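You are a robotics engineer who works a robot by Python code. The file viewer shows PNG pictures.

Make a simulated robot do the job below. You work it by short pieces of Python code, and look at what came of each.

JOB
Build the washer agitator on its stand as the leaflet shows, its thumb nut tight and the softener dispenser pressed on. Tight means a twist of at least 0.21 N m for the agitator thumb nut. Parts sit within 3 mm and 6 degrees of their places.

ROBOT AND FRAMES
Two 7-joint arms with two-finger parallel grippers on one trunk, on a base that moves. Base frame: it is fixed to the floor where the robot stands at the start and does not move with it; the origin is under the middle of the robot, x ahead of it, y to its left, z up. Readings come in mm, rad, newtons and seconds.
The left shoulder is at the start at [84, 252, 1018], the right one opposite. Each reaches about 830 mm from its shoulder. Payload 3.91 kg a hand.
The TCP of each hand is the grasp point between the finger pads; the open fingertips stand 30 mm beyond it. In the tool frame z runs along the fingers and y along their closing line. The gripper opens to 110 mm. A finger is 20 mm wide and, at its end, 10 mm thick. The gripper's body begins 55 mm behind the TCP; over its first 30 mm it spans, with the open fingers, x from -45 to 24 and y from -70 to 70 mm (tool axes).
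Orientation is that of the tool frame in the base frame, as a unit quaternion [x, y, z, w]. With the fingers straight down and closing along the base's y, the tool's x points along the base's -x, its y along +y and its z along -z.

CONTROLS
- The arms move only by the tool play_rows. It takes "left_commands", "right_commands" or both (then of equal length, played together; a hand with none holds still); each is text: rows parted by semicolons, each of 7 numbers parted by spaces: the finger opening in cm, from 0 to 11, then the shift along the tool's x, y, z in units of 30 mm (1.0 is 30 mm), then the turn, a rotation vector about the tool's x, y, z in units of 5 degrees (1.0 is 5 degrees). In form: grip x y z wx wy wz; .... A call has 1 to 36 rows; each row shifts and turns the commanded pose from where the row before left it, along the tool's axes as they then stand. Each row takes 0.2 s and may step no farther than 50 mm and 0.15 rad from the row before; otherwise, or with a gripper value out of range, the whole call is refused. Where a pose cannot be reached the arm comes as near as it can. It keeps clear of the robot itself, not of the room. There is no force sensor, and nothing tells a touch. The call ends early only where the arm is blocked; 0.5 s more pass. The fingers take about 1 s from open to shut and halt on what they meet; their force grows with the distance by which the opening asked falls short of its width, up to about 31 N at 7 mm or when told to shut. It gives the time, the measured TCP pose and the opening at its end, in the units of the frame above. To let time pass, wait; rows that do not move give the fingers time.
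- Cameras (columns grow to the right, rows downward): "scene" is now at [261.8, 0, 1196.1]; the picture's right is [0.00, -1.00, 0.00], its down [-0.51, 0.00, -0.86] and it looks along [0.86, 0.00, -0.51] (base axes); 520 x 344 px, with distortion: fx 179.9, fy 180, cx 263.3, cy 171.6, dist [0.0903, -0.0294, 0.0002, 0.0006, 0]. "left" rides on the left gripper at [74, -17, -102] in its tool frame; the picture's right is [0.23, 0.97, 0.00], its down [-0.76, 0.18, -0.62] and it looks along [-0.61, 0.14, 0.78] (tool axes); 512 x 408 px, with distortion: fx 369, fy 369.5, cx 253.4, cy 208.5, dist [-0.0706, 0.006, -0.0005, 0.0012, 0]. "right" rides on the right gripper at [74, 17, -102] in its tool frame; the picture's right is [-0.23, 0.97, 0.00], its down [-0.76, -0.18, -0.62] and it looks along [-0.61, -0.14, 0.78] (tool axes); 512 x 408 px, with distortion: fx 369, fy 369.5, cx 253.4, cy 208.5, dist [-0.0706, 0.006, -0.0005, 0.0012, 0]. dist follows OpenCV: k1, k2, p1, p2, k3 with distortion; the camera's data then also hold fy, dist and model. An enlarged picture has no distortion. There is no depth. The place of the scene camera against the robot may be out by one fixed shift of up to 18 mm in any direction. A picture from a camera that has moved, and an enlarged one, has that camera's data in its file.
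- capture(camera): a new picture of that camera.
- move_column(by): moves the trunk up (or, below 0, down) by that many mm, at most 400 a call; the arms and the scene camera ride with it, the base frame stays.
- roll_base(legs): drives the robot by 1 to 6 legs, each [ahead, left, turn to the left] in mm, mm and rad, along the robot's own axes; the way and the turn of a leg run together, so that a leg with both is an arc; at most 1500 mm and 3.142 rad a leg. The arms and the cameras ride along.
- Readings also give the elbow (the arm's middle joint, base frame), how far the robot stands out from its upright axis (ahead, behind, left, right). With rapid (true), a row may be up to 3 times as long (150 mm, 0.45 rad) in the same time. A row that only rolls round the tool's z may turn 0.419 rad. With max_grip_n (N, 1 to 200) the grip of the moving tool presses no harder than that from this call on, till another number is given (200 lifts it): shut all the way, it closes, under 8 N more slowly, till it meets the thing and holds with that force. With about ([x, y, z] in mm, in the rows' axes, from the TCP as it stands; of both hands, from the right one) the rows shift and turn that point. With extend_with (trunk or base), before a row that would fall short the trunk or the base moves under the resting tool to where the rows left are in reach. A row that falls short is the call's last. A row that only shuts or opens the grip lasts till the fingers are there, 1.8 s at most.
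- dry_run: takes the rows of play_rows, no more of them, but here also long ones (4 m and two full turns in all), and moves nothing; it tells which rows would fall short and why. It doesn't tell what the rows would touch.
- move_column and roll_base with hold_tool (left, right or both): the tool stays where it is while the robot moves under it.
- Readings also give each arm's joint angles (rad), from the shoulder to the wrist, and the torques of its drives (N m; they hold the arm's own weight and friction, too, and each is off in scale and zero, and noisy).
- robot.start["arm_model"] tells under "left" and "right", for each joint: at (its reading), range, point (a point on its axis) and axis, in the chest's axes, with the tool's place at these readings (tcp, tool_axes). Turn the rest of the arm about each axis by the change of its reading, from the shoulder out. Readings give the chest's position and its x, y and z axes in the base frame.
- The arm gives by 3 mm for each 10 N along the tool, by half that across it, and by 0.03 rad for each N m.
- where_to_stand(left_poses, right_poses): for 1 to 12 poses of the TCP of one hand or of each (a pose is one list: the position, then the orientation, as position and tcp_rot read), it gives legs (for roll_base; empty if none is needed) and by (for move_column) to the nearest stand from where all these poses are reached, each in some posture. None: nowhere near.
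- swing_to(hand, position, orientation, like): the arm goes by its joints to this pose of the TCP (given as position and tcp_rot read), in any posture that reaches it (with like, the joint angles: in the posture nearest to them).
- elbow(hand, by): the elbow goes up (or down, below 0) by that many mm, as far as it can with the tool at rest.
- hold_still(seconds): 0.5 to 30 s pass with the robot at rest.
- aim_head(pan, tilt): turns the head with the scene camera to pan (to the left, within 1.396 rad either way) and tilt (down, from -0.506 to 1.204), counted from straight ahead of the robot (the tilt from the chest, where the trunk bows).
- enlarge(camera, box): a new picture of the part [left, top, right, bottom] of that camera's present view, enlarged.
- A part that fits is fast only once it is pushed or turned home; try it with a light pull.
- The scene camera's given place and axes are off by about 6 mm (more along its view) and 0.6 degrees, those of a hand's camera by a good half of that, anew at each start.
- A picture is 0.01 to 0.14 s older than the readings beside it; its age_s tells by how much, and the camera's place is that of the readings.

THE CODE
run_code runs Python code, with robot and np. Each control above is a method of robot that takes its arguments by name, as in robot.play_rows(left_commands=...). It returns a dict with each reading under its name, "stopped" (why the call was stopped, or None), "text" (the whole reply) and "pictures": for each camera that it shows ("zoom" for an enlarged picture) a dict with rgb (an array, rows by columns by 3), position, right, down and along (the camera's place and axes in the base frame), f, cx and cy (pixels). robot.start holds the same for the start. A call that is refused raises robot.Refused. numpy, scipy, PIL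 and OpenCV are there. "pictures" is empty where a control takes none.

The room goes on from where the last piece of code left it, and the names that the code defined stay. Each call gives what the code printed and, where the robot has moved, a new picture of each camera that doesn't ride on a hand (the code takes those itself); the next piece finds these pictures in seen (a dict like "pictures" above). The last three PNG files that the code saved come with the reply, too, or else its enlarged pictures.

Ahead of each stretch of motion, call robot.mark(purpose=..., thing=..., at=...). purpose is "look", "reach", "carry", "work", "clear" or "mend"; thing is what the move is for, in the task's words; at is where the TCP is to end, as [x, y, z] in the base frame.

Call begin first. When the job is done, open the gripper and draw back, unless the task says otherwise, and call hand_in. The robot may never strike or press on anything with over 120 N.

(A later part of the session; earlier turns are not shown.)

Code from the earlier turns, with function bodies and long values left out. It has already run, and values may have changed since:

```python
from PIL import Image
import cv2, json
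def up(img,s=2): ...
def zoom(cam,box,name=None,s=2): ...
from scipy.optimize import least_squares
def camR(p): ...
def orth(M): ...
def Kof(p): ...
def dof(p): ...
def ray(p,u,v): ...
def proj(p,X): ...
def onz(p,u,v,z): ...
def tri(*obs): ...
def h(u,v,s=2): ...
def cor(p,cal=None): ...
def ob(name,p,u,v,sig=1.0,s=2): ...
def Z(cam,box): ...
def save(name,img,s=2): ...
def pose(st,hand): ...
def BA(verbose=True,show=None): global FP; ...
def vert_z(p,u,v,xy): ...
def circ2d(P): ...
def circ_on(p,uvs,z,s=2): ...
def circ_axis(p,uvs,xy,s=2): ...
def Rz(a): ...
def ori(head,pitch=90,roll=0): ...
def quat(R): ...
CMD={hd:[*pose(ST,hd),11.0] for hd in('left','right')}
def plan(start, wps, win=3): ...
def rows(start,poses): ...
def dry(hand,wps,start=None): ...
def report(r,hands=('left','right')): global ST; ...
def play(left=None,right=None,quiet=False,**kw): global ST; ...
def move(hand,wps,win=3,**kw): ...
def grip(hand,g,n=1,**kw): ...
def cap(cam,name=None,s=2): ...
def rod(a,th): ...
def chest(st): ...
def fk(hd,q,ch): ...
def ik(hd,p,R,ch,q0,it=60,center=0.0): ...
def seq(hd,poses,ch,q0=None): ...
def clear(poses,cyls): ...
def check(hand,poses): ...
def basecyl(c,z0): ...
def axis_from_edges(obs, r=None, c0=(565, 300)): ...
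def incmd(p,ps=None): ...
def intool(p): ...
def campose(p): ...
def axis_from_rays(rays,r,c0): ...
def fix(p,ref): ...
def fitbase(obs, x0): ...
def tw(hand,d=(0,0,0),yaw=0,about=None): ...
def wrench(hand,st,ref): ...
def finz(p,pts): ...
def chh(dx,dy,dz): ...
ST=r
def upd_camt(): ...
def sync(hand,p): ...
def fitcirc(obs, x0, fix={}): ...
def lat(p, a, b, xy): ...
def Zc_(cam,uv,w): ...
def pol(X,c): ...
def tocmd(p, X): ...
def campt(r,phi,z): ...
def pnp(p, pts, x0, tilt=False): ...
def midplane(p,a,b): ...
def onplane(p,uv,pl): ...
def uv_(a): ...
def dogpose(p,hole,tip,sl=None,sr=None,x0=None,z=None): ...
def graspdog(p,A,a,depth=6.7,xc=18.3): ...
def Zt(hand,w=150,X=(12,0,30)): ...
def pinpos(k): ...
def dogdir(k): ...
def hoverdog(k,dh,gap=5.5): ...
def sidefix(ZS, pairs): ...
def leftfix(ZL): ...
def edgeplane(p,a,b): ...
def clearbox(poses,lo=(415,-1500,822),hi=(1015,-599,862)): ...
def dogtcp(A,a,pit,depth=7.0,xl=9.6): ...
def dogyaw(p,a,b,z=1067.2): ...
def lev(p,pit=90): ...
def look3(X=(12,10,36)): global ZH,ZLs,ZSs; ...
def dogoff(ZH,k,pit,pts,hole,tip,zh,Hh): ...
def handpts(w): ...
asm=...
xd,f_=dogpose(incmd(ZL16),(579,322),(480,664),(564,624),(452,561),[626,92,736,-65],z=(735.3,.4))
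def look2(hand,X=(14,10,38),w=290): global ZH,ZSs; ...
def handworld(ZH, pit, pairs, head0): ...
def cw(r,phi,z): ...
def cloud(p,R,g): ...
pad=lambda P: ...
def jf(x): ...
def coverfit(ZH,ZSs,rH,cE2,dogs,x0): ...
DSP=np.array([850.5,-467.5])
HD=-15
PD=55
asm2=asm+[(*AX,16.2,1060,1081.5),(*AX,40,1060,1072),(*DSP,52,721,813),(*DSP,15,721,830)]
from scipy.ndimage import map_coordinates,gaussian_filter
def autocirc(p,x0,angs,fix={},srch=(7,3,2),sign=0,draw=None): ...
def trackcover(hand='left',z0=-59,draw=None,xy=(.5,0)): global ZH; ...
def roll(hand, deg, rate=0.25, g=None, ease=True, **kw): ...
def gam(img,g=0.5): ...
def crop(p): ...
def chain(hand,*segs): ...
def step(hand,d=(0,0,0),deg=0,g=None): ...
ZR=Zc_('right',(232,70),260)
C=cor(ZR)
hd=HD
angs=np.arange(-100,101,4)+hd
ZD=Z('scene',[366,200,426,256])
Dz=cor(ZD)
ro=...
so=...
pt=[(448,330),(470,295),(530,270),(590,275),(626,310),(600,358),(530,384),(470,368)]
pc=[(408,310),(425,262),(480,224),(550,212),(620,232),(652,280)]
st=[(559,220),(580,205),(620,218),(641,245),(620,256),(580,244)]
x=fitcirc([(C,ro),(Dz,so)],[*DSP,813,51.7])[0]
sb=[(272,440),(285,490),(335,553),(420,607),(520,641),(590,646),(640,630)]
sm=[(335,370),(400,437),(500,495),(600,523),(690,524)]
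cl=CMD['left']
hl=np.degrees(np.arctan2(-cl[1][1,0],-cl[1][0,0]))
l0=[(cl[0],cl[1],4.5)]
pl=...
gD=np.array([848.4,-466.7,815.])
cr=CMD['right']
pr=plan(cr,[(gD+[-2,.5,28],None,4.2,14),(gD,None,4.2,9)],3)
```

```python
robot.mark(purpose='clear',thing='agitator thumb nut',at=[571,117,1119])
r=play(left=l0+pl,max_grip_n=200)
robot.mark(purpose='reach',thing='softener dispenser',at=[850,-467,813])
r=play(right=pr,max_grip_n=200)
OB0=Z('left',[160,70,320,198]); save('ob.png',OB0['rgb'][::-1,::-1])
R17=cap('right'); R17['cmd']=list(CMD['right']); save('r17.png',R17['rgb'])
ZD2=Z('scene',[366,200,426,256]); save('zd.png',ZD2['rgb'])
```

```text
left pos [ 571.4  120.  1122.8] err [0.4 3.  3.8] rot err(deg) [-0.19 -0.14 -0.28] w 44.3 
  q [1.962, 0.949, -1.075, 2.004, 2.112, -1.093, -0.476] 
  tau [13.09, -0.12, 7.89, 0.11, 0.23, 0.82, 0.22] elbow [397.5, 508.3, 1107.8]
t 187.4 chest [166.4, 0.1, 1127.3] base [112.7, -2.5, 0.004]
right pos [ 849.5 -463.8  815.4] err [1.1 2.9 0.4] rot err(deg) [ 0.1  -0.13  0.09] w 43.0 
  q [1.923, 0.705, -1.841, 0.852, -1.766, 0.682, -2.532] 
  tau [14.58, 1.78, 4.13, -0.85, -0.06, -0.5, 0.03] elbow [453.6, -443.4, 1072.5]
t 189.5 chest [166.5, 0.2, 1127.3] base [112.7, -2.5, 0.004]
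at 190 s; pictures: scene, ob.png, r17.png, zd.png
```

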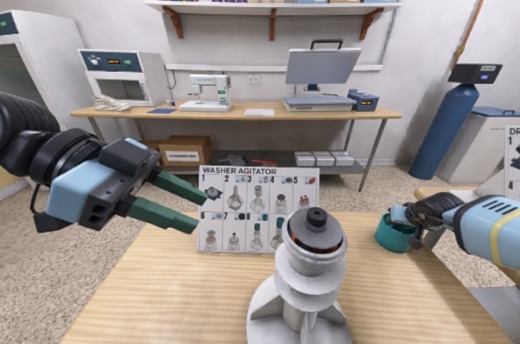

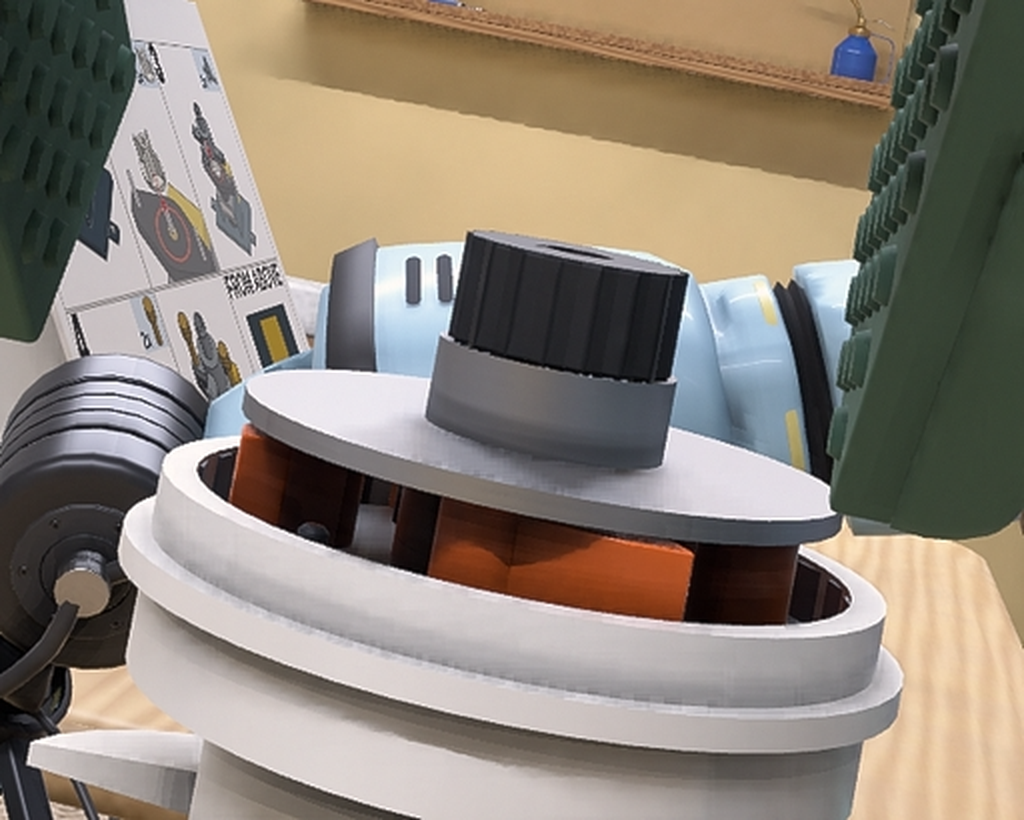

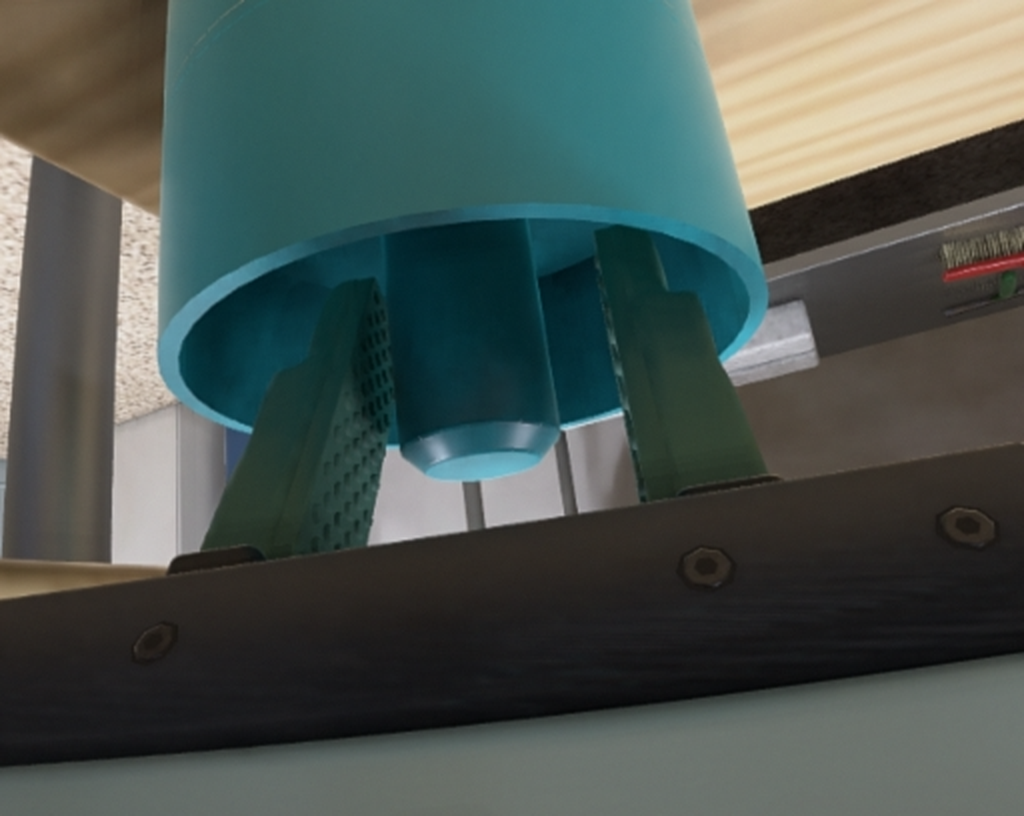

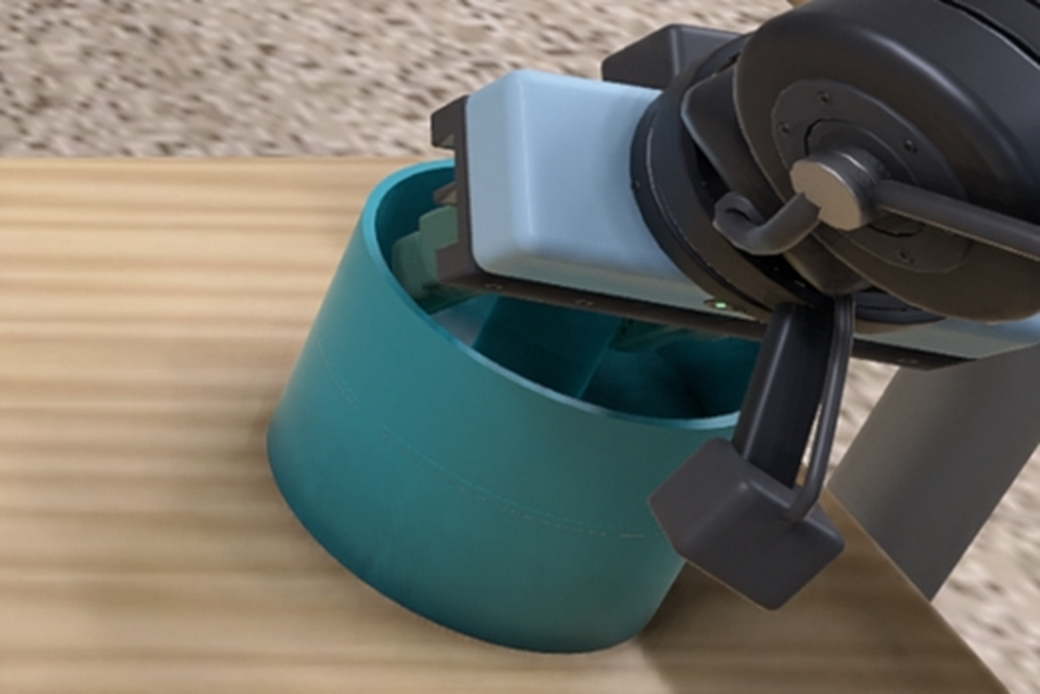

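```python
ZR=Zc_('right',(232,150),330); save('zr.png',gam(ZR['rgb'],.8))
Lr=lev(ZR,55)
r17=lev(R17,55)
ro=[(159,360),(172,318),(230,273),(330,231),(430,210),(520,203),(620,210),(700,232),(752,265),(767,298),(755,335),(730,360),(215,422),(175,392),(590,423)]
x=fitcirc([(r17,ro)],[0,-3,-2,51],{3:51});print(x)
pc=[(400,456),(425,436),(470,423),(520,421),(558,431)]
print(fitcirc([(r17,pc)],[0,-3,12,13.6],{0:x[0][0],3:13.6}),fitcirc([(r17,pc)],[0,-3,12,13.6],{0:x[0][0]}))
# unobstructed views of the ring for later
ZS2=Z('scene',[268,180,362,258]); save('zs2.png',ZS2['rgb'])
OB0f=cap('left'); save('obf.png',OB0f['rgb'][::-1,::-1])
```

```text
(array([ 1.79, -3.42, -3.76, 51.  ]), 0.75)
(array([ 1.79, -3.48, 10.26, 13.6 ]), 0.52) (array([ 1.79, -3.46, 10.32, 13.79]), 0.41)
at 190 s; pictures: zr.png, zs2.png, obf.png
```

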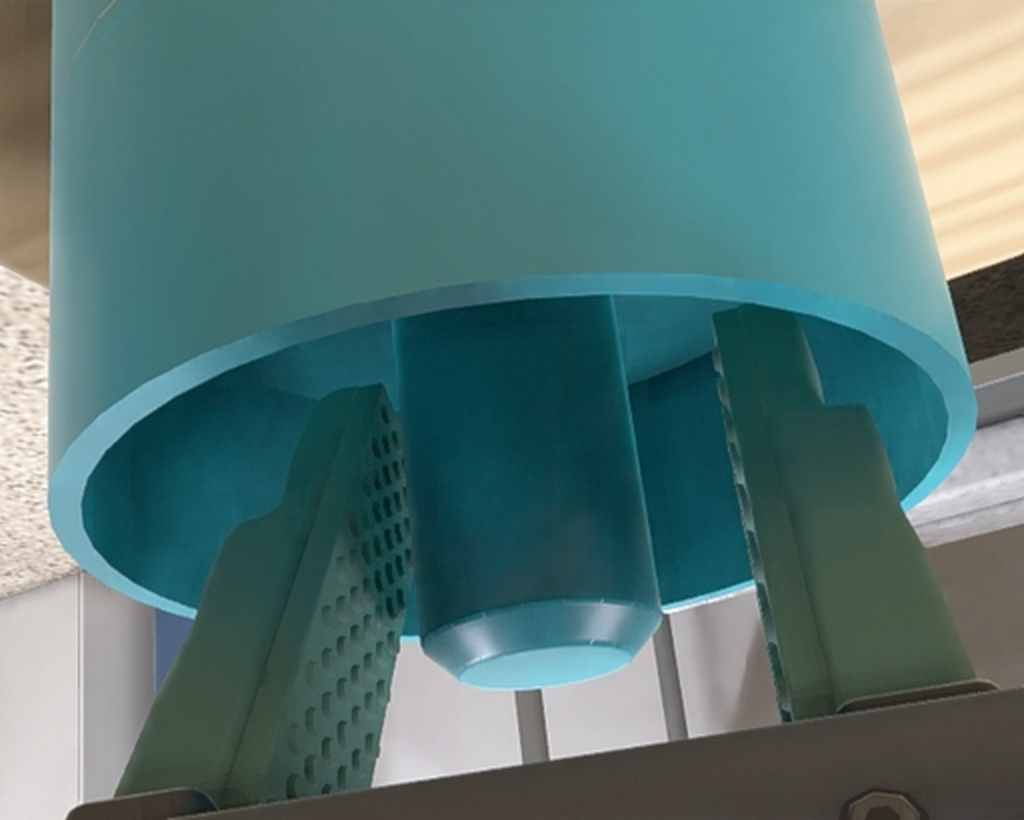

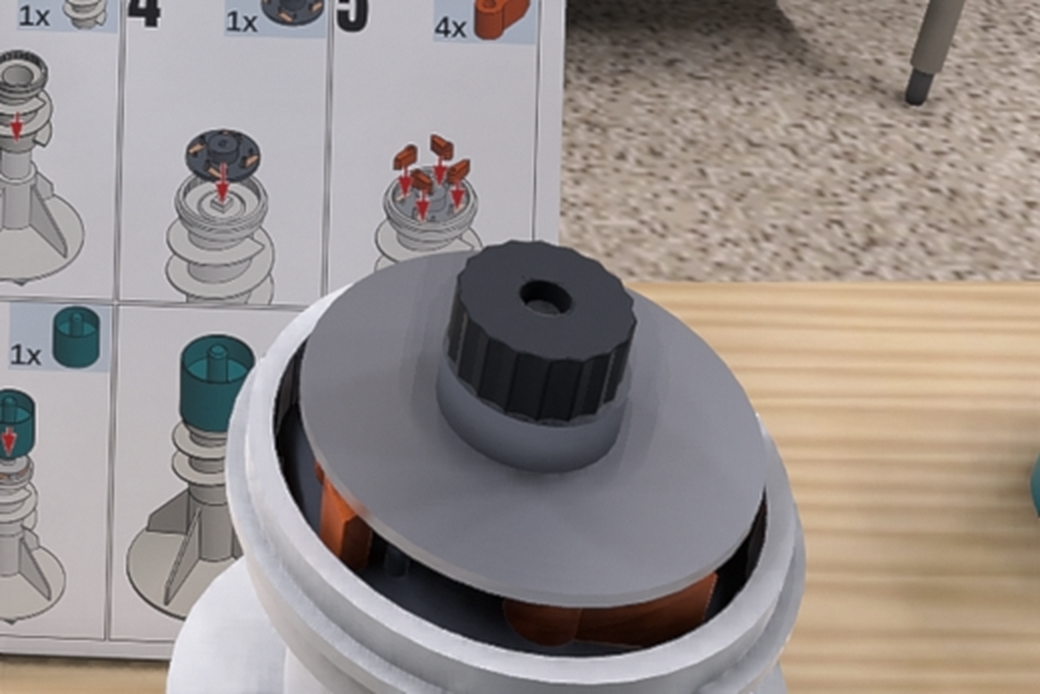

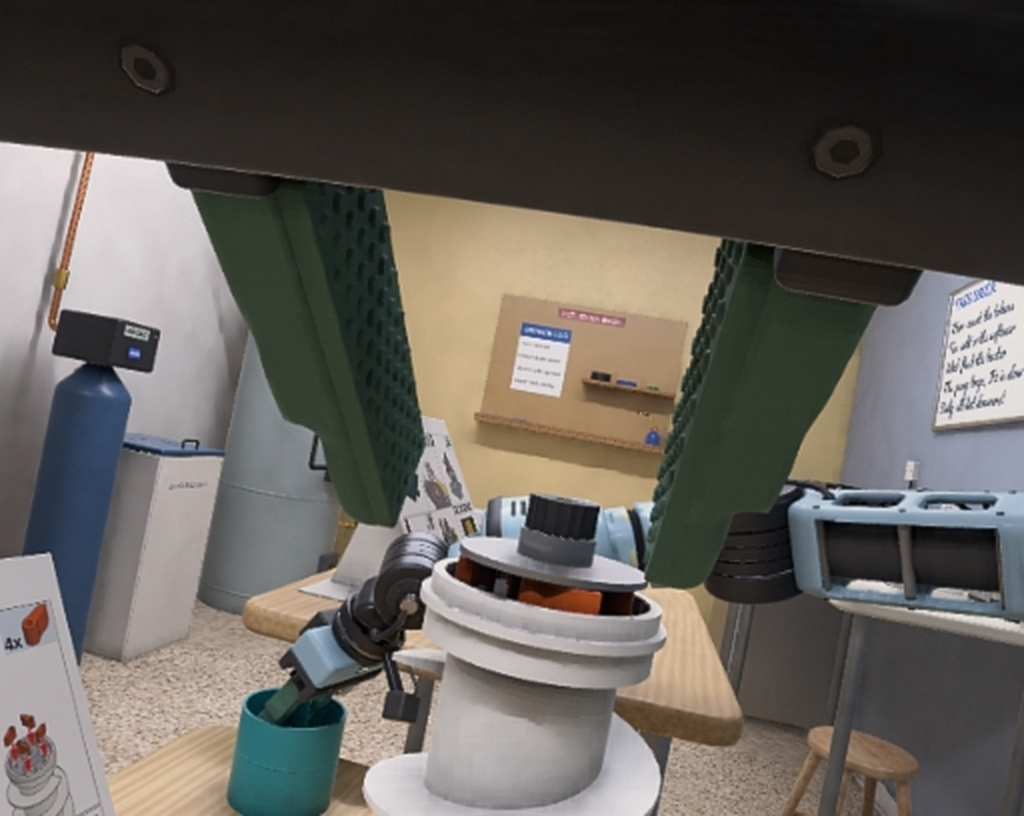

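```python
cr=CMD['right'];d=Rz(HD)@np.array([1.5,-3.4,-2.0])
robot.mark(purpose='reach',thing='softener dispenser',at=[850,-467,813])
r=play(right=[(cr[0]+d,cr[1],3.8),(cr[0]+d,cr[1],3.4),(cr[0]+d,cr[1],0.)])
ZR=Zc_('right',(240,150),330); save('zr.png',gam(ZR['rgb'],.8))
```

```text
right pos [ 850.1 -468.8  813.6] err [1.13 1.57 0.6 ] rot err(deg) [0.09 0.02 0.21] w 26.9 
  q [1.916, 0.703, -1.836, 0.836, -1.752, 0.677, -2.555] 
  tau [14.91, 1.94, 3.87, -1.72, -0.07, -0.44, 0.04] elbow [454.3, -447.5, 1071.6]
t 190.6 chest [166.4, 0.2, 1127.3] base [112.7, -2.4, 0.004]
at 191 s; pictures: scene, zr.png
```

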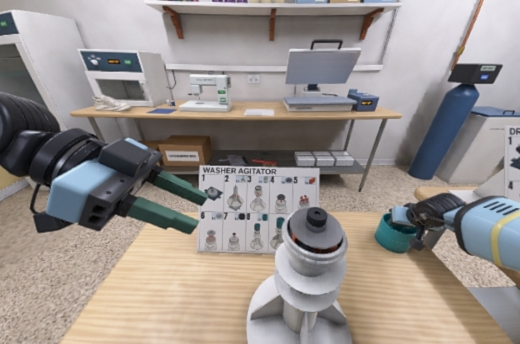

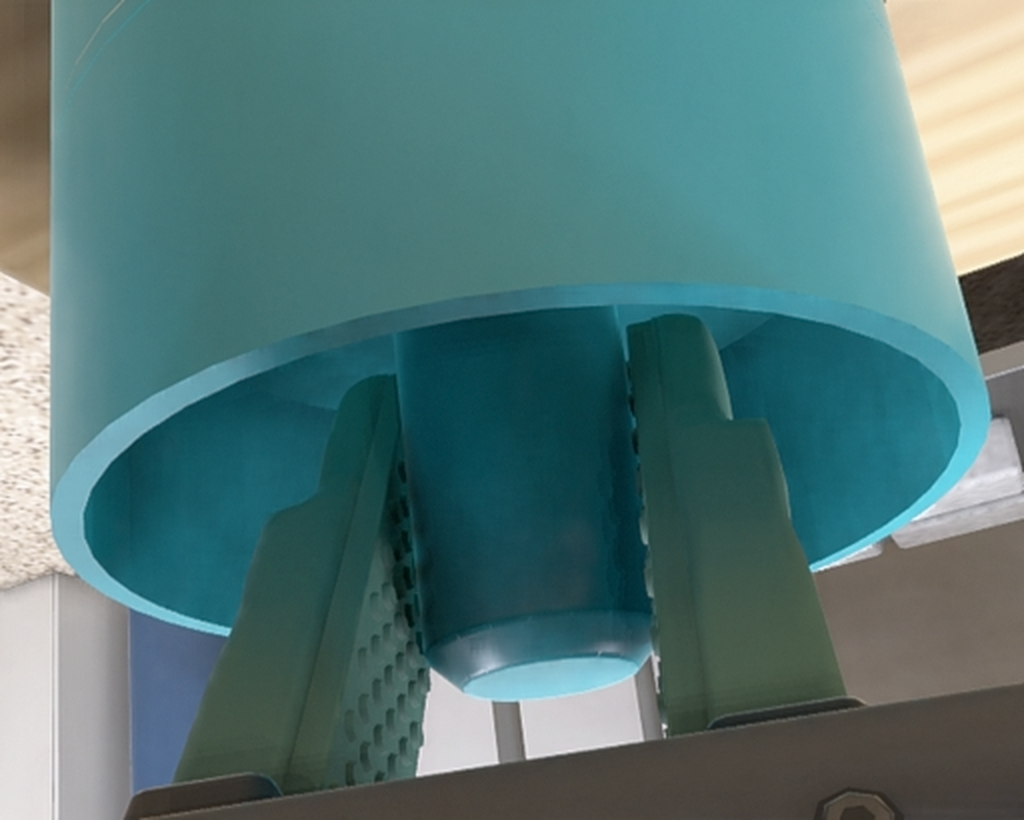

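```python
ZG=ZR;Lr=lev(ZG,55)
ro=[(51,515),(70,462),(140,408),(260,349),(420,303),(600,284),(760,290),(890,325),(965,368),(990,415),(975,465),(925,511),(850,553),(80,579),(150,616),(222,636)]
x=fitcirc([(Lr,ro)],[0,0,-2,51],{3:51});print(x);DH=x[0]
# ring from left observer and scene
O=cor(OB0);W_,H_=OB0['rgb'].shape[1]*2,OB0['rgb'].shape[0]*2
fl=lambda pts:[(W_-1-u,H_-1-v) for u,v in pts]
ringL=fl([(162,468),(185,447),(230,436),(175,492),(260,541),(400,590),(560,626),(720,646),(840,641),(886,610),(870,580)])
beadL=fl([(124,520),(135,552),(220,608),(380,664),(560,705),(720,723),(850,714),(902,680)])
S2=cor(ZS2)
ringS=[(330,294),(275,340),(249,400),(252,470),(300,560),(400,635),(520,675),(620,682),(720,648),(780,575),(793,510),(775,440)]
print('ring',fitcirc([(O,ringL),(S2,ringS)],[583,-78,1059,48]),fitcirc([(O,ringL)],[583,-78,1059,48],{3:48}),fitcirc([(S2,ringS)],[583,-78,1059,48],{3:48}))
print('bead',fitcirc([(O,beadL)],[583,-78,1051,51],{0:583.5,1:-78.2}))
HP=20
tgt=np.array([583.3,-78.3])-(Rz(HP)@np.r_[DH[:2],0])[:2]
cr=CMD['right']
pc_=plan(cr,[(cr[0]+[0,0,40],None,None,16),((815,-430,960),ori(-12,55),None,38),((735,-320,1140),ori(0,55),None,44),((655,-190,1218),ori(12,55),None,42),((*tgt,1222),ori(HP,55),None,30),((*tgt,1176),None,None,16)],3)
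print(len(pc_));check('right',pc_)
for p,R,g in pc_[-14:]: print(p.round(),round(np.hypot(p[0]-583,p[1]+78)),round(p[2]-93))
print(clearbox(pc_))
```

```text
(array([ 1.23, -0.15, -1.51, 51.  ]), 1.13)
ring (array([ 584.7 ,  -78.58, 1058.49,   48.23]), 1.36) (array([ 584.6 ,  -77.05, 1058.8 ,   48.  ]), 1.67) (array([ 583.82,  -78.25, 1059.35,   48.  ]), 0.97)
bead (array([ 583.5 ,  -78.2 , 1050.62,   51.41]), 3.31)
25
model: worst err 0.0 margins [0.44 0.45 0.46 0.49 0.54 0.57 0.58 0.59 0.59 0.59 0.59 0.57 0.54 0.5  0.46 0.43 0.41 0.4  0.4  0.4  0.4  0.41 0.43 0.45 0.45] q [ 2.5   0.58 -1.35  2.03 -1.59  1.56 -2.  ] elbow [ 447.84 -410.84 1246.48]
every row is in reach
[ 737. -322. 1132.] 288 1039
[ 719. -295. 1155.] 256 1062
[ 700. -264. 1174.] 220 1081
[ 682. -233. 1192.] 184 1099
[ 663. -203. 1209.] 148 1116
[ 646. -176. 1218.] 116 1125
[ 630. -152. 1219.] 87 1126
[ 614. -127. 1220.] 58 1127
[ 598. -103. 1221.] 29 1128
[ 586.  -85. 1218.] 8 1125
[ 582.  -79. 1207.] 1 1114
[ 582.  -79. 1191.] 1 1098
[ 582.  -79. 1180.] 1 1087
[ 582.  -79. 1176.] 1 1083
[65, 69, 75, 88, 113, 143, 176, 210, 246, 283, 321, 359, 395, 430, 462, 492, 514, 530, 545, 561, 571, 568, 558, 551, 549]
at 191 s; pictures: scene
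```

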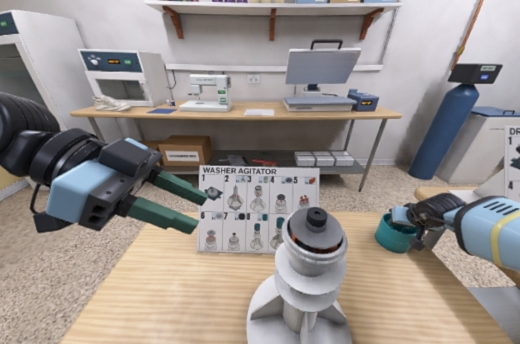

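```python
robot.mark(purpose='carry',thing='softener dispenser',at=[583,-78,1176])
cl=CMD['left']
r=play(right=pc_,left=[(cl[0],cl[1],8.0)])
OB1=Z('left',[140,60,340,220]); save('ob.png',OB1['rgb'][::-1,::-1])
ZS3=Z('scene',[258,150,378,270]); save('zs.png',ZS3['rgb'])
ZR=Zc_('right',(240,150),330); save('zr.png',gam(ZR['rgb'],.8))
```

```text
left pos [ 571.4  119.8 1122.4] err [0.4 2.8 3.4] rot err(deg) [-0.13  0.15 -0.25] w 79.5 
  q [1.998, 0.956, -1.107, 2.002, 2.129, -1.084, -0.48] 
  tau [13.19, 0.51, 8.27, -0.38, 0.33, 0.81, 0.17] elbow [400.3, 505.9, 1111.0]
right pos [ 581.2  -78.6 1175.9] err [-0.9  -0.02 -0.1 ] rot err(deg) [0.07 0.24 0.33] w 26.9 
  q [2.609, 0.595, -1.461, 2.023, -1.532, 1.464, -2.009] 
  tau [10.14, -1.04, 5.85, -4.47, -0.28, -0.26, 0.01] elbow [433.8, -413.9, 1266.6]
t 196.0 chest [167.0, -0.3, 1124.0] base [112.7, -2.4, 0.004]
at 196 s; pictures: scene, ob.png, zs.png, zr.png
```

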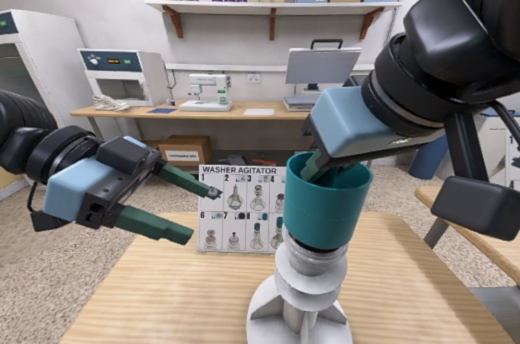

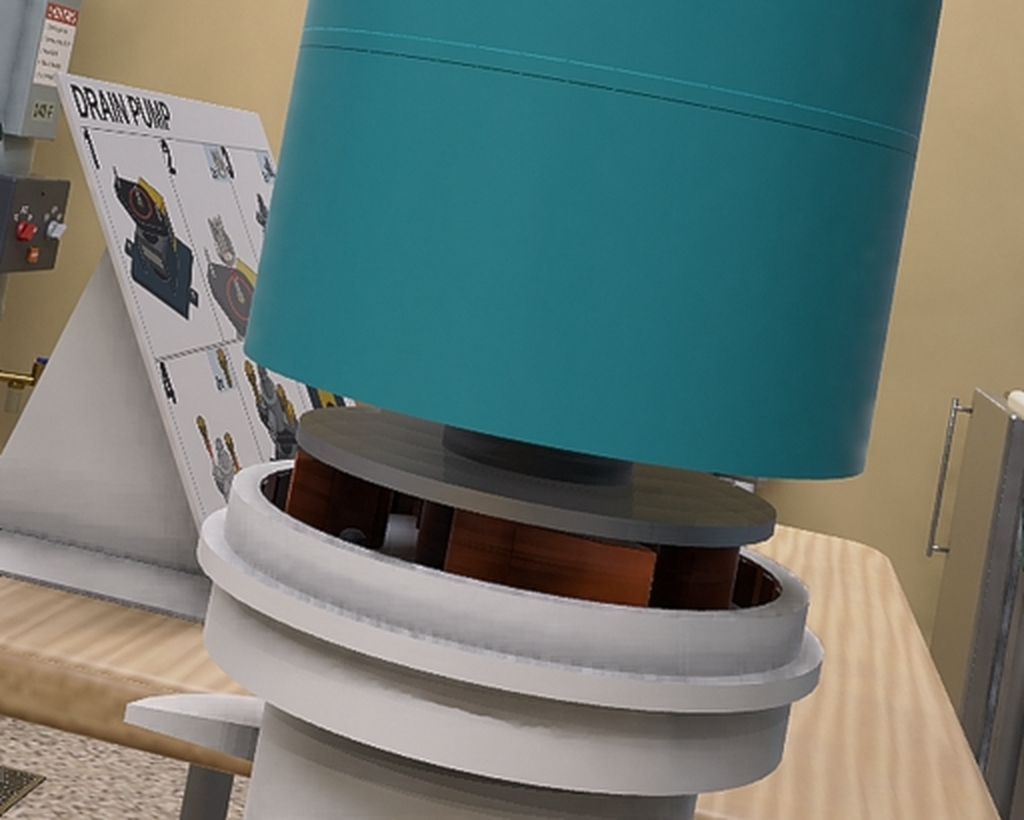

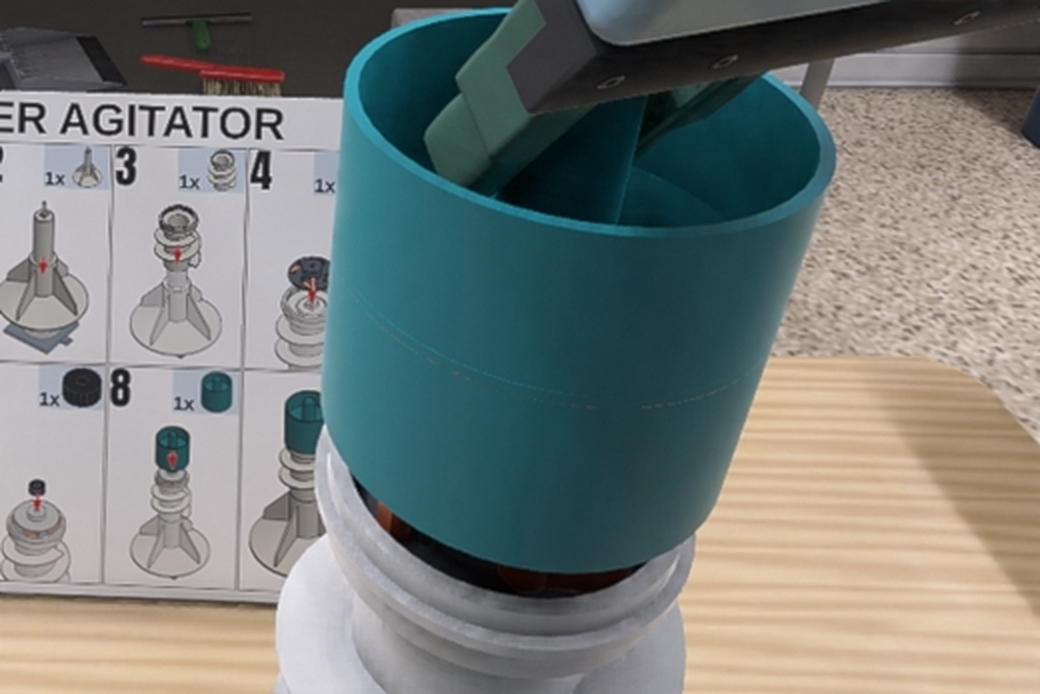

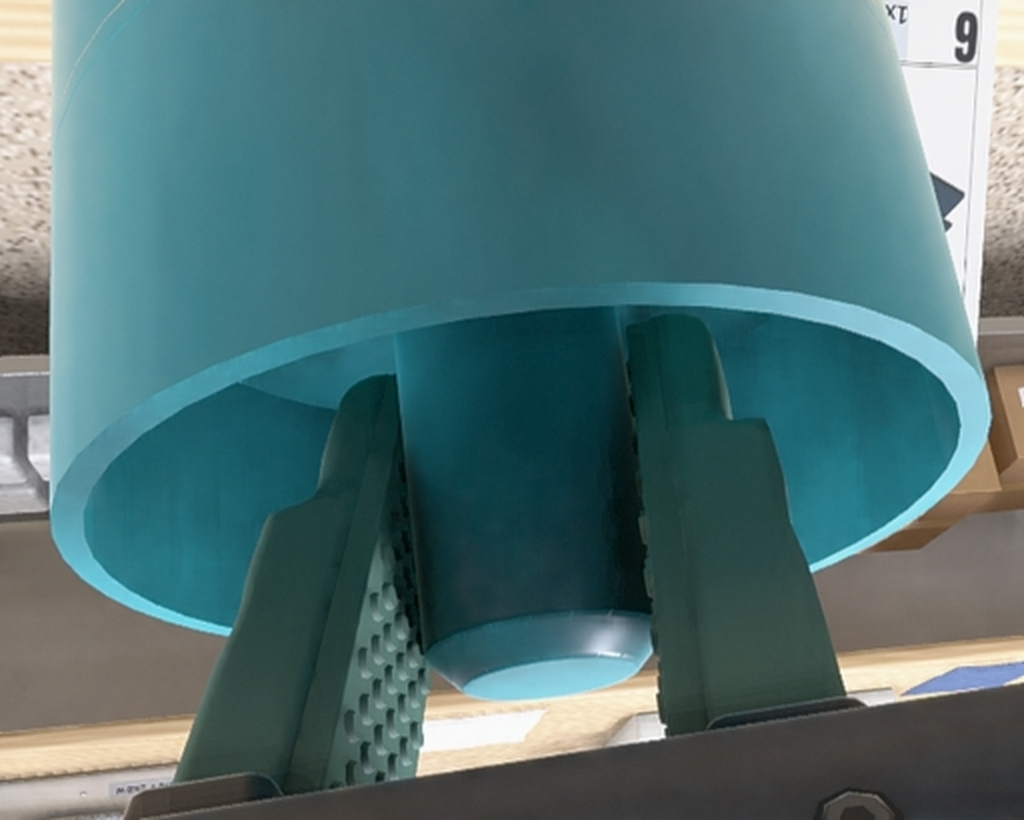

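```python
def edgefit(pics,x0,model,free,chan,sign,srch=(6,3,2),draw=None):
    # model(x,p)->(pts3d, outward pts3d); fit to image edges over several pictures
    x=np.array(x0,float);Gs=[gaussian_filter(chan(p['rgb'].astype(float)),.7) for p in pics]
    for sr in srch:
        data=[]
        for p,G in zip(pics,Gs):
            P,Tn,Ou=model(x,p);U=proj(p,P);T=proj(p,P+Tn*.2)-U;N=np.c_[T[:,1],-T[:,0]];N/=np.linalg.norm(N,axis=1)[:,None];N*=np.sign(((proj(p,P+Ou)-U)*N).sum(1))[:,None]
            s=np.arange(-sr,sr+.01,.2);Q=U[:,None]+s[None,:,None]*N[:,None];I=map_coordinates(G,[Q[...,1],Q[...,0]],order=3,mode='nearest');g=np.gradient(I,axis=1)/.2;g=np.abs(g) if not sign else g*sign
            j=g.argmax(1);E=U+s[j][:,None]*N;H,W=G.shape;ok=(g.max(1)>2.5)&(j>0)&(j<len(s)-1)&(U[:,0]>3)&(U[:,0]<W-3)&(U[:,1]>3)&(U[:,1]<H-3);data.append((E,N,ok))
        def f(y):
            z=x.copy();z[free]=y;return np.concatenate([((proj(p,model(z,p)[0])-E)*N).sum(1)[ok] for p,(E,N,ok) in zip(pics,data)])
        r=least_squares(f,x[free],loss='cauchy',f_scale=.4);x[free]=r.x
    if draw:
        for p,(E,N,ok),nm in zip(pics,data,draw):
            im=up(p['rgb']).copy()
            for e_ in E[ok]: cv2.circle(im,(int(round(e_[0]*2+.5)),int(round(e_[1]*2+.5))),2,(255,0,0),-1)
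            Image.fromarray(im[::-1,::-1] if p['cam']=='left' else im).save(nm)
    return x,round(float(np.median(np.abs(r.fun))),2),len(r.fun)
def dmodel(x,p,hs=np.arange(4,84,3.)):
    c=x[:3];r=x[3];ax=uv_(np.array([x[4]/57.3,x[5]/57.3,1]));v=np.array(p['position'])-c;v-=ax*(v@ax);dist=np.linalg.norm(v);u=v/dist;w=np.cross(ax,u);al=np.arccos(r/dist)
    P=[];T=[];O=[]
    for sg in(1,-1):
        o=u*np.cos(al)+sg*w*np.sin(al)
        for h_ in hs: P.append(c+r*o+h_*ax);T.append(ax);O.append(o)
    for a in np.linspace(-1.2,1.2,41):
        o=u*np.cos(a)+w*np.sin(a);P.append(c+r*o);T.append(np.cross(ax,o));O.append(o*.3-ax)
    return np.array(P),np.array(T),np.array(O)
teal=lambda I:(I[...,1]+I[...,2])/2-I[...,0]
O1=cor(OB1);S3=cor(ZS3)
xd=edgefit([O1,S3],[582.5,-78.6,1083,51.3,0,0],dmodel,[0,1,2,3,4,5],teal,-1,srch=(12,5,3),draw=['d1.png','d2.png']);print(xd)
print('L',edgefit([O1],xd[0],dmodel,[0,1,2,4],teal,-1));print('S',edgefit([S3],xd[0],dmodel,[0,1,2,5],teal,-1))
```

```text
Traceback (most recent call last):
  File "code141", line 30, in <module>
    xd=edgefit([O1,S3],[582.5,-78.6,1083,51.3,0,0],dmodel,[0,1,2,3,4,5],teal,-1,srch=(12,5,3),draw=['d1.png','d2.png']);print(xd)
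  File "code141", line 7, in edgefit
    P,Tn,Ou=model(x,p);U=proj(p,P);T=proj(p,P+Tn*.2)-U;N=np.c_[T[:,1],-T[:,0]];N/=np.linalg.norm(N,axis=1)[:,None];N*=np.sign(((proj(p,P+Ou)-U)*N).sum(1))[:,None]
            ~~~~~^^^^^
  File "code141", line 20, in dmodel
    c=x[:3];r=x[3];ax=uv_(np.array([x[4]/57.3,x[5]/57.3,1]));v=np.array(p['position'])-c;v-=ax*(v@ax);dist=np.linalg.norm(v);u=v/dist;w=np.cross(ax,u);al=np.arccos(r/dist)
                      ~~~^^^^^^^^^^^^^^^^^^^^^^^^^^^^^^^^^^^
  File "code56", line 2, in uv_
    def uv_(a): return np.array([np.cos(a*D),np.sin(a*D),0])
                       ~~~~~~~~^^^^^^^^^^^^^^^^^^^^^^^^^^^^^
ValueError: setting an array element with a sequence. The requested array has an inhomogeneous shape after 1 dimensions. The detected shape was (3,) + inhomogeneous part.
at 196 s; pictures: none, as the robot has not moved
```

```python
def dmodel(x,p,hs=np.arange(4,84,3.)):
    c=x[:3];r=x[3];ax=np.array([x[4]/57.3,x[5]/57.3,1]);ax/=np.linalg.norm(ax);v=np.array(p['position'])-c;v-=ax*(v@ax);dist=np.linalg.norm(v);u=v/dist;w=np.cross(ax,u);al=np.arccos(r/dist)
    P=[];T=[];O=[]
    for sg in(1,-1):
        o=u*np.cos(al)+sg*w*np.sin(al)
        for h_ in hs: P.append(c+r*o+h_*ax);T.append(ax);O.append(o)
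    for a in np.linspace(-1.2,1.2,41):
        o=u*np.cos(a)+w*np.sin(a);P.append(c+r*o);T.append(np.cross(ax,o));O.append(o*.3-ax)
    return np.array(P),np.array(T),np.array(O)
xd=edgefit([O1,S3],[582.5,-78.6,1083,51.3,0,0],dmodel,[0,1,2,3,4,5],teal,-1,srch=(12,5,3),draw=['d1.png','d2.png']);print(xd)
print('L',edgefit([O1],xd[0],dmodel,[0,1,2,4],teal,-1));print('S',edgefit([S3],xd[0],dmodel,[0,1,2,5],teal,-1))
r1=Zc_('left',proj(O1 if 0 else cor(cap('left')),np.array([583.5,-78,1056.]))[0],150); save('rl.png',r1['rgb'][::-1,::-1])
```

```text
(array([ 583.29,  -78.33, 1080.86,   51.63,    0.37,   -0.09]), 0.2, 176)
L (array([ 583.94,  -80.57, 1080.56,   51.63,    0.29,   -0.09]), 0.01, 83)
S (array([ 583.4 ,  -78.38, 1079.81,   51.63,    0.37,   -0.09]), 0.16, 93)
at 196 s; pictures: d1.png, d2.png, rl.png
```

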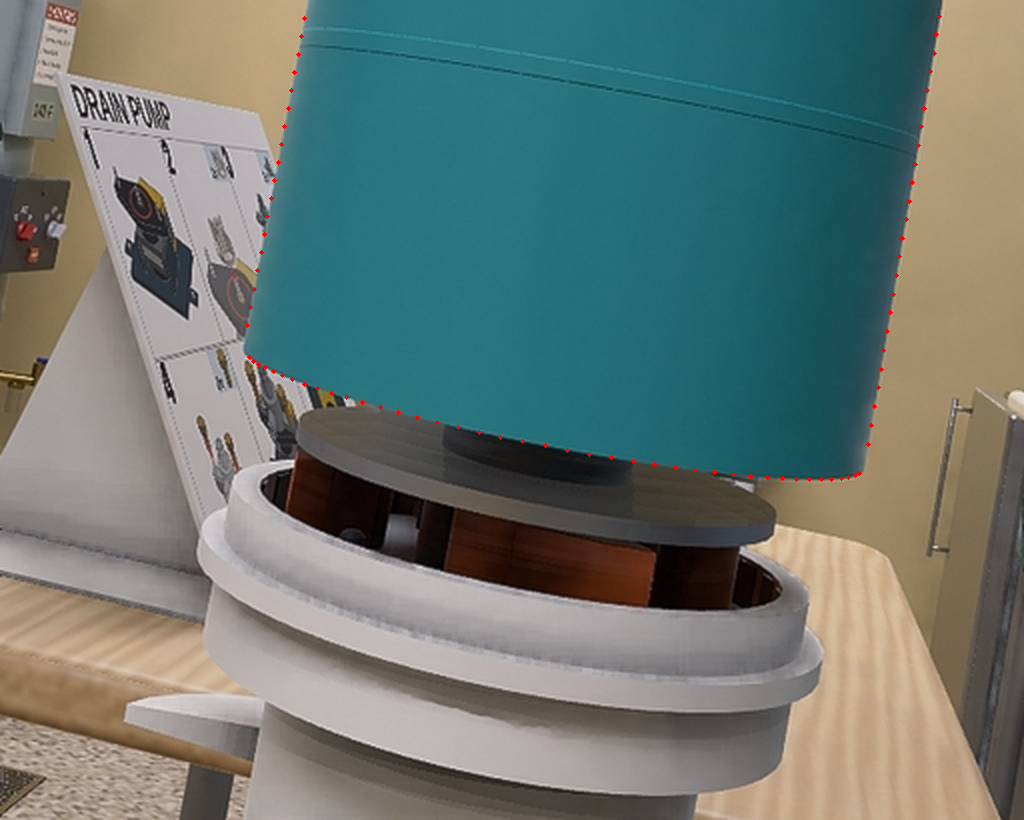

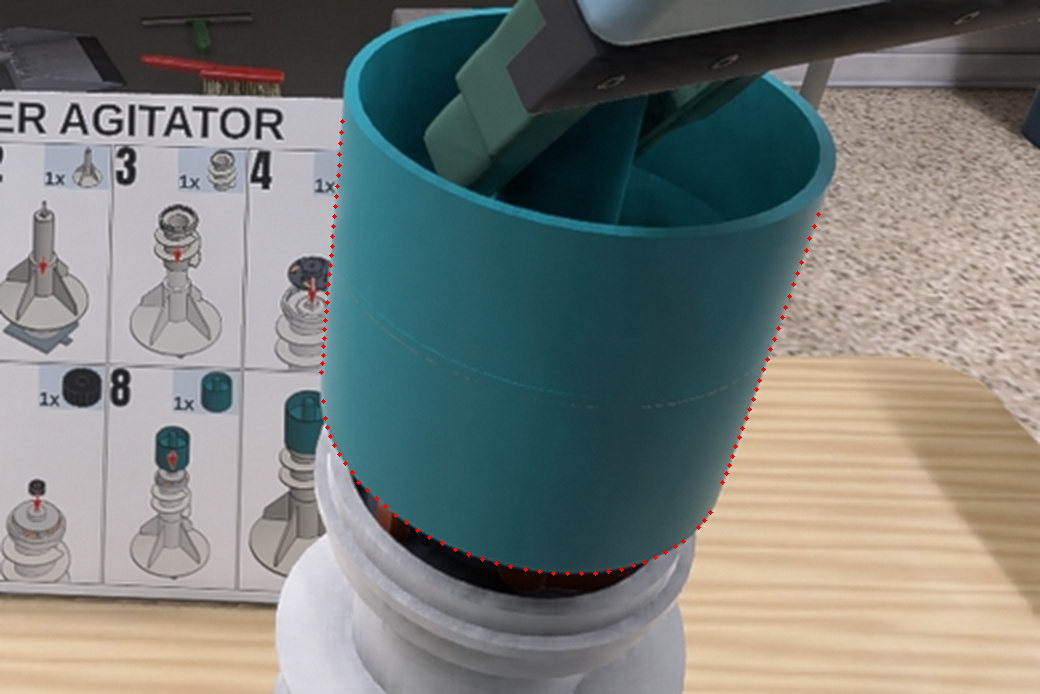

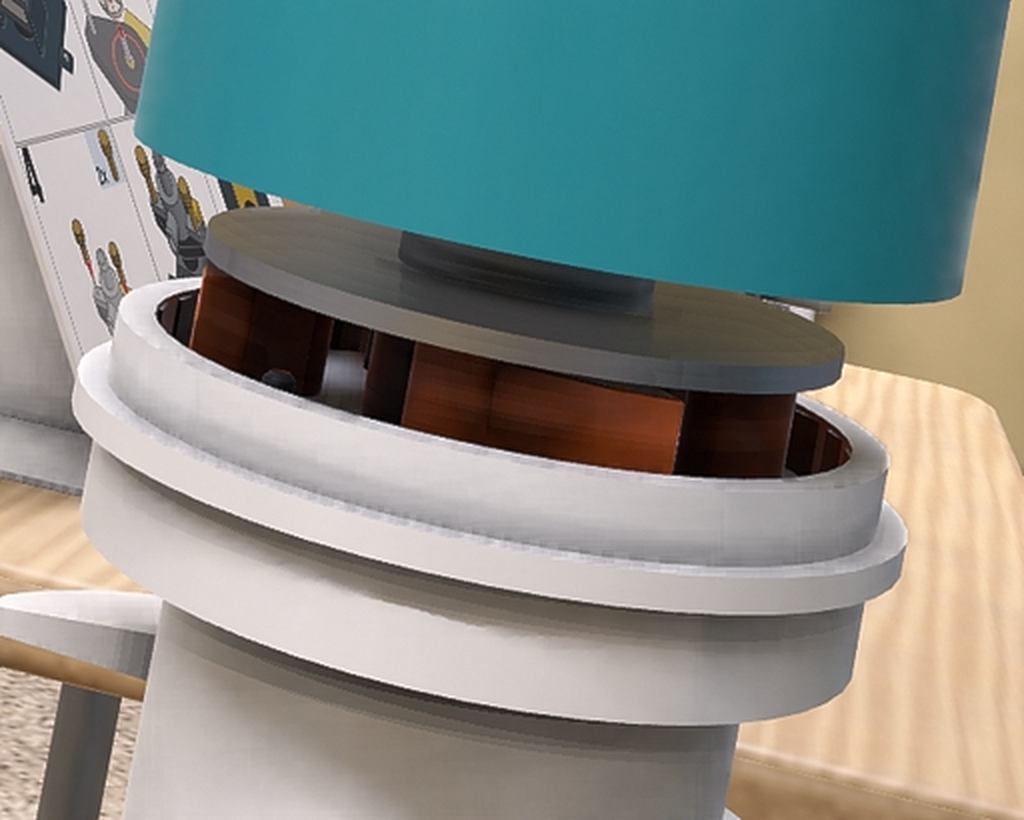

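```python
R1=cor(r1)
W_,H_=r1['rgb'].shape[1]*2,r1['rgb'].shape[0]*2
def bmodel(x,p): return dmodel(x,p,hs=np.array([1.,2,3]))
grey=lambda I:I.mean(2)
xb=edgefit([R1],[583.8,-78.3,1046.3,51.6,0,0],bmodel,[0,1,2],grey,0,srch=(8,4,2),draw=['d1.png']);print('bead L',xb)
s4=Z('scene',[274,212,354,276]);S4=cor(s4);save('zs.png',s4['rgb'])
xs=edgefit([S4],[583.8,-78.3,1046.3,51.6,0,0],bmodel,[0,1,2],grey,0,srch=(5,3,2),draw=['d2.png']);print('bead S',xs)
print('joint',edgefit([R1,S4],xb[0],bmodel,[0,1,2,3],grey,0,srch=(5,3,2)))
print('disp',edgefit([R1,S4],xd[0],dmodel,[0,1,2,3],teal,-1,srch=(5,3,2)))
print(R1['position'],S4['position'])
```

```text
bead L (array([ 585.22,  -80.84, 1046.76,   51.6 ,    0.  ,    0.  ]), 0.05, 47)
bead S (array([ 584.13,  -78.72, 1047.04,   51.6 ,    0.  ,    0.  ]), 0.14, 37)
joint (array([ 585.44,  -82.73, 1046.34,   51.95,    0.  ,    0.  ]), 0.18, 66)
disp (array([ 582.61,  -78.18, 1080.84,   51.49,    0.37,   -0.09]), 0.2, 92)
[ 552.26  230.46 1116.7 ] [ 375.36    3.21 1286.45]
at 196 s; pictures: d1.png, zs.png, d2.png
```

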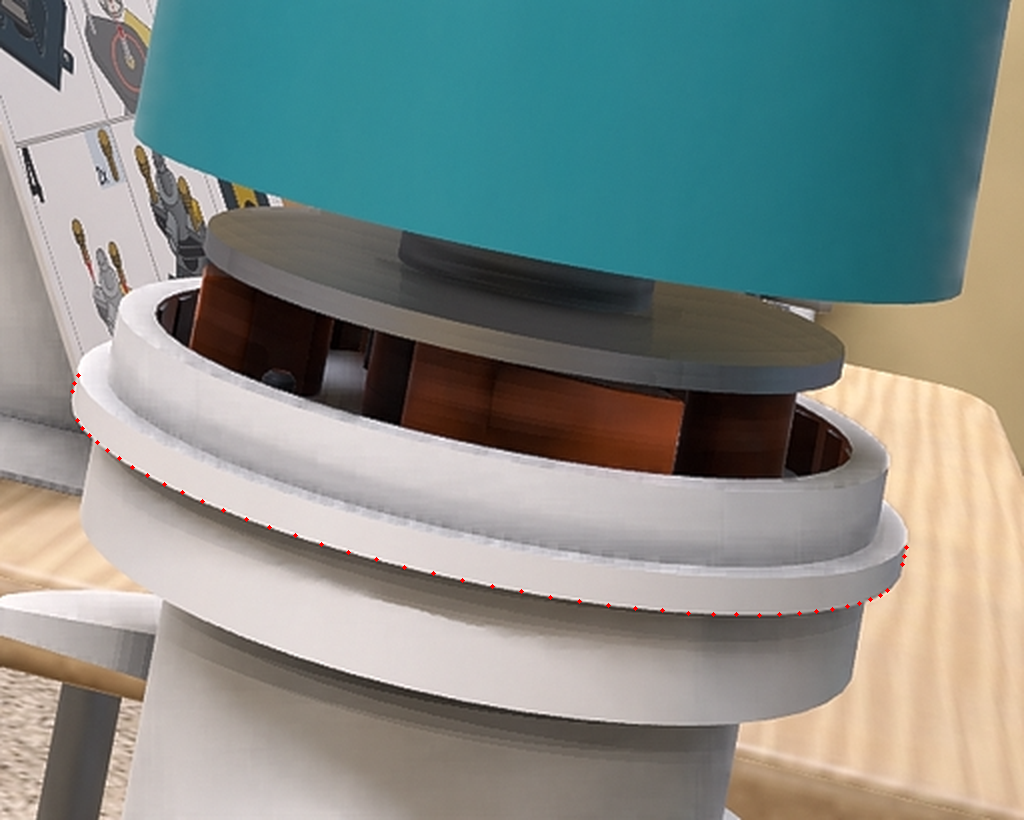

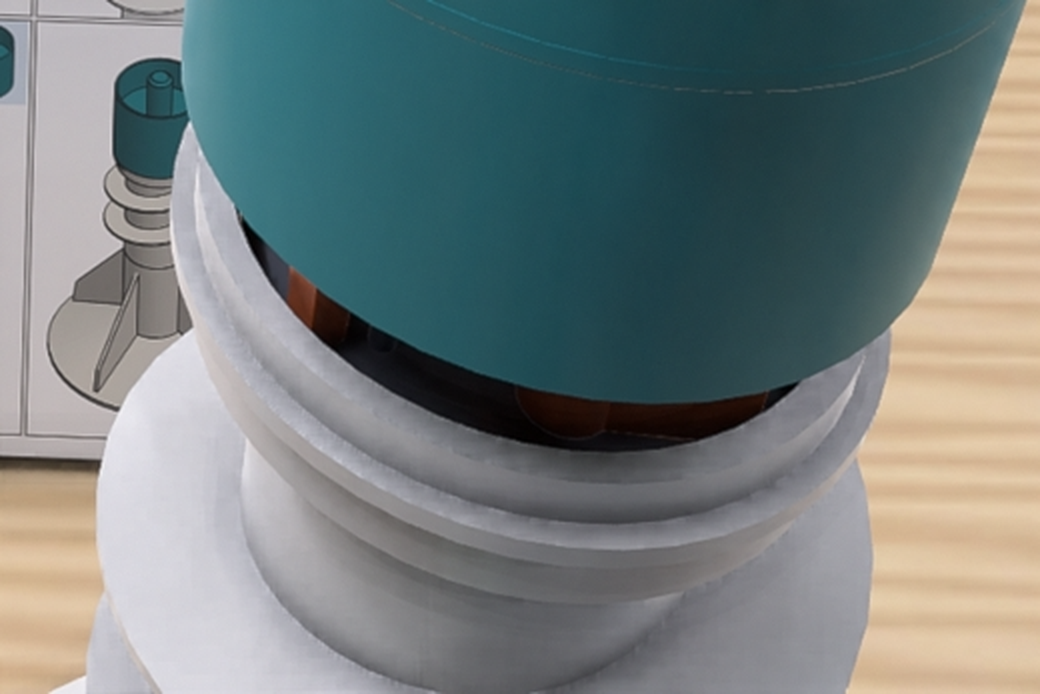

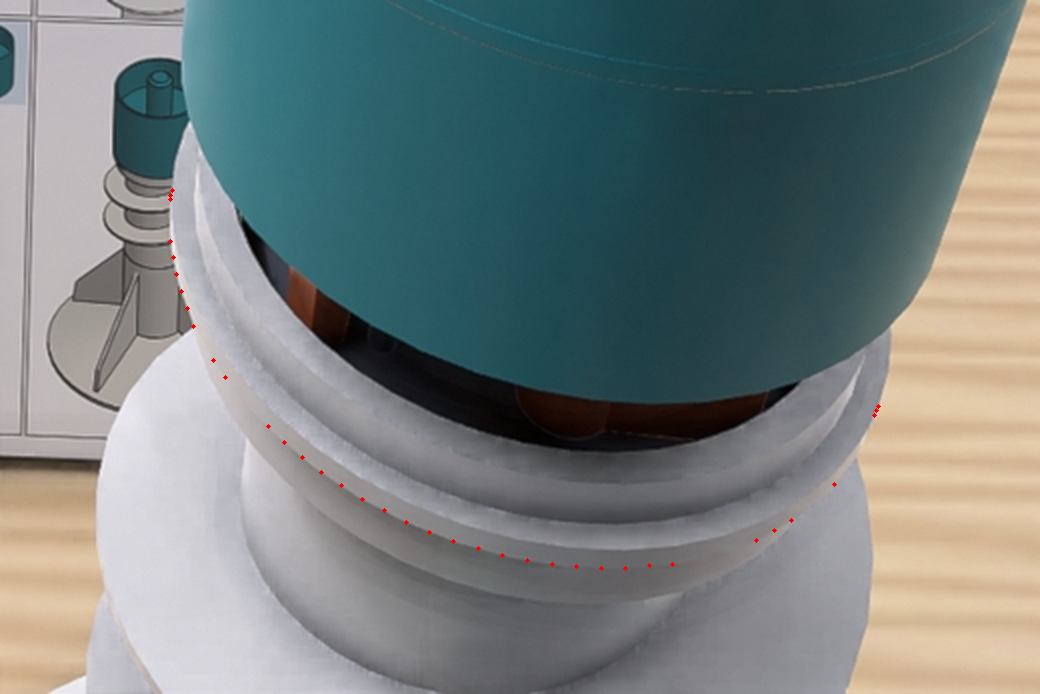

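```python
def dispmeas(z0,show=True):
    global r1,s4
    r1=Z('left',[165,75,315,195]);s4=Z('scene',[270,196,360,276]);R1=cor(r1);S4=cor(s4)
    out=[]
    for p,x0,xb0 in((R1,[584.8,-80.7,z0,51.6,.3,0],[585.2,-80.8,1046.8,51.6,0,0]),(S4,[584,-78.6,z0,51.6,.3,0],[584.1,-78.7,1047,51.6,0,0])):
        a=edgefit([p],x0,dmodel,[0,1,2,4] if p is R1 else [0,1,2,5],teal,-1,srch=(14,5,3));b=edgefit([p],xb0,bmodel,[0,1,2],grey,0,srch=(6,3,2))
        print(p['cam'],'disp',a,'bead',b[0][:3],b[1:],'bead-disp',(b[0]-a[0])[:3]);out.append((a[0],b[0]))
    if show: save('rl.png',r1['rgb'][::-1,::-1]);save('zs.png',s4['rgb'])
    return out
cr=CMD['right']
robot.mark(purpose='carry',thing='softener dispenser',at=[583,-79,1157])
r=move('right',[(cr[0]+[1.15,-.35,-10],None,None,8),(cr[0]+[1.15,-.35,-18.5],None,None,5)],win=2)
REFR=ST
m=dispmeas(1062)
```

```text
right pos [ 582.9  -79.9 1156.4] err [-0.35 -0.97 -1.1 ] rot err(deg) [0.07 0.24 0.33] w 26.9 
  q [2.581, 0.604, -1.477, 2.056, -1.569, 1.445, -1.986] 
  tau [10.25, -0.96, 5.84, -4.07, -0.32, -0.26, 0.08] elbow [437.3, -416.6, 1257.9]
t 197.1 chest [167.0, -0.3, 1124.0] base [112.7, -2.5, 0.004]
left disp (array([ 585.38,  -80.2 , 1063.15,   51.6 ,    0.27,    0.  ]), 0.18, 74) bead [ 585.3   -80.54 1046.88] (0.14, 47) bead-disp [ -0.08  -0.34 -16.27]
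scene disp (array([ 584.45,  -78.1 , 1063.18,   51.6 ,    0.3 ,   -0.05]), 0.13, 82) bead [ 584.04  -78.6  1047.21] (0.15, 36) bead-disp [ -0.41  -0.51 -15.96]
at 197 s; pictures: scene, rl.png, zs.png
```

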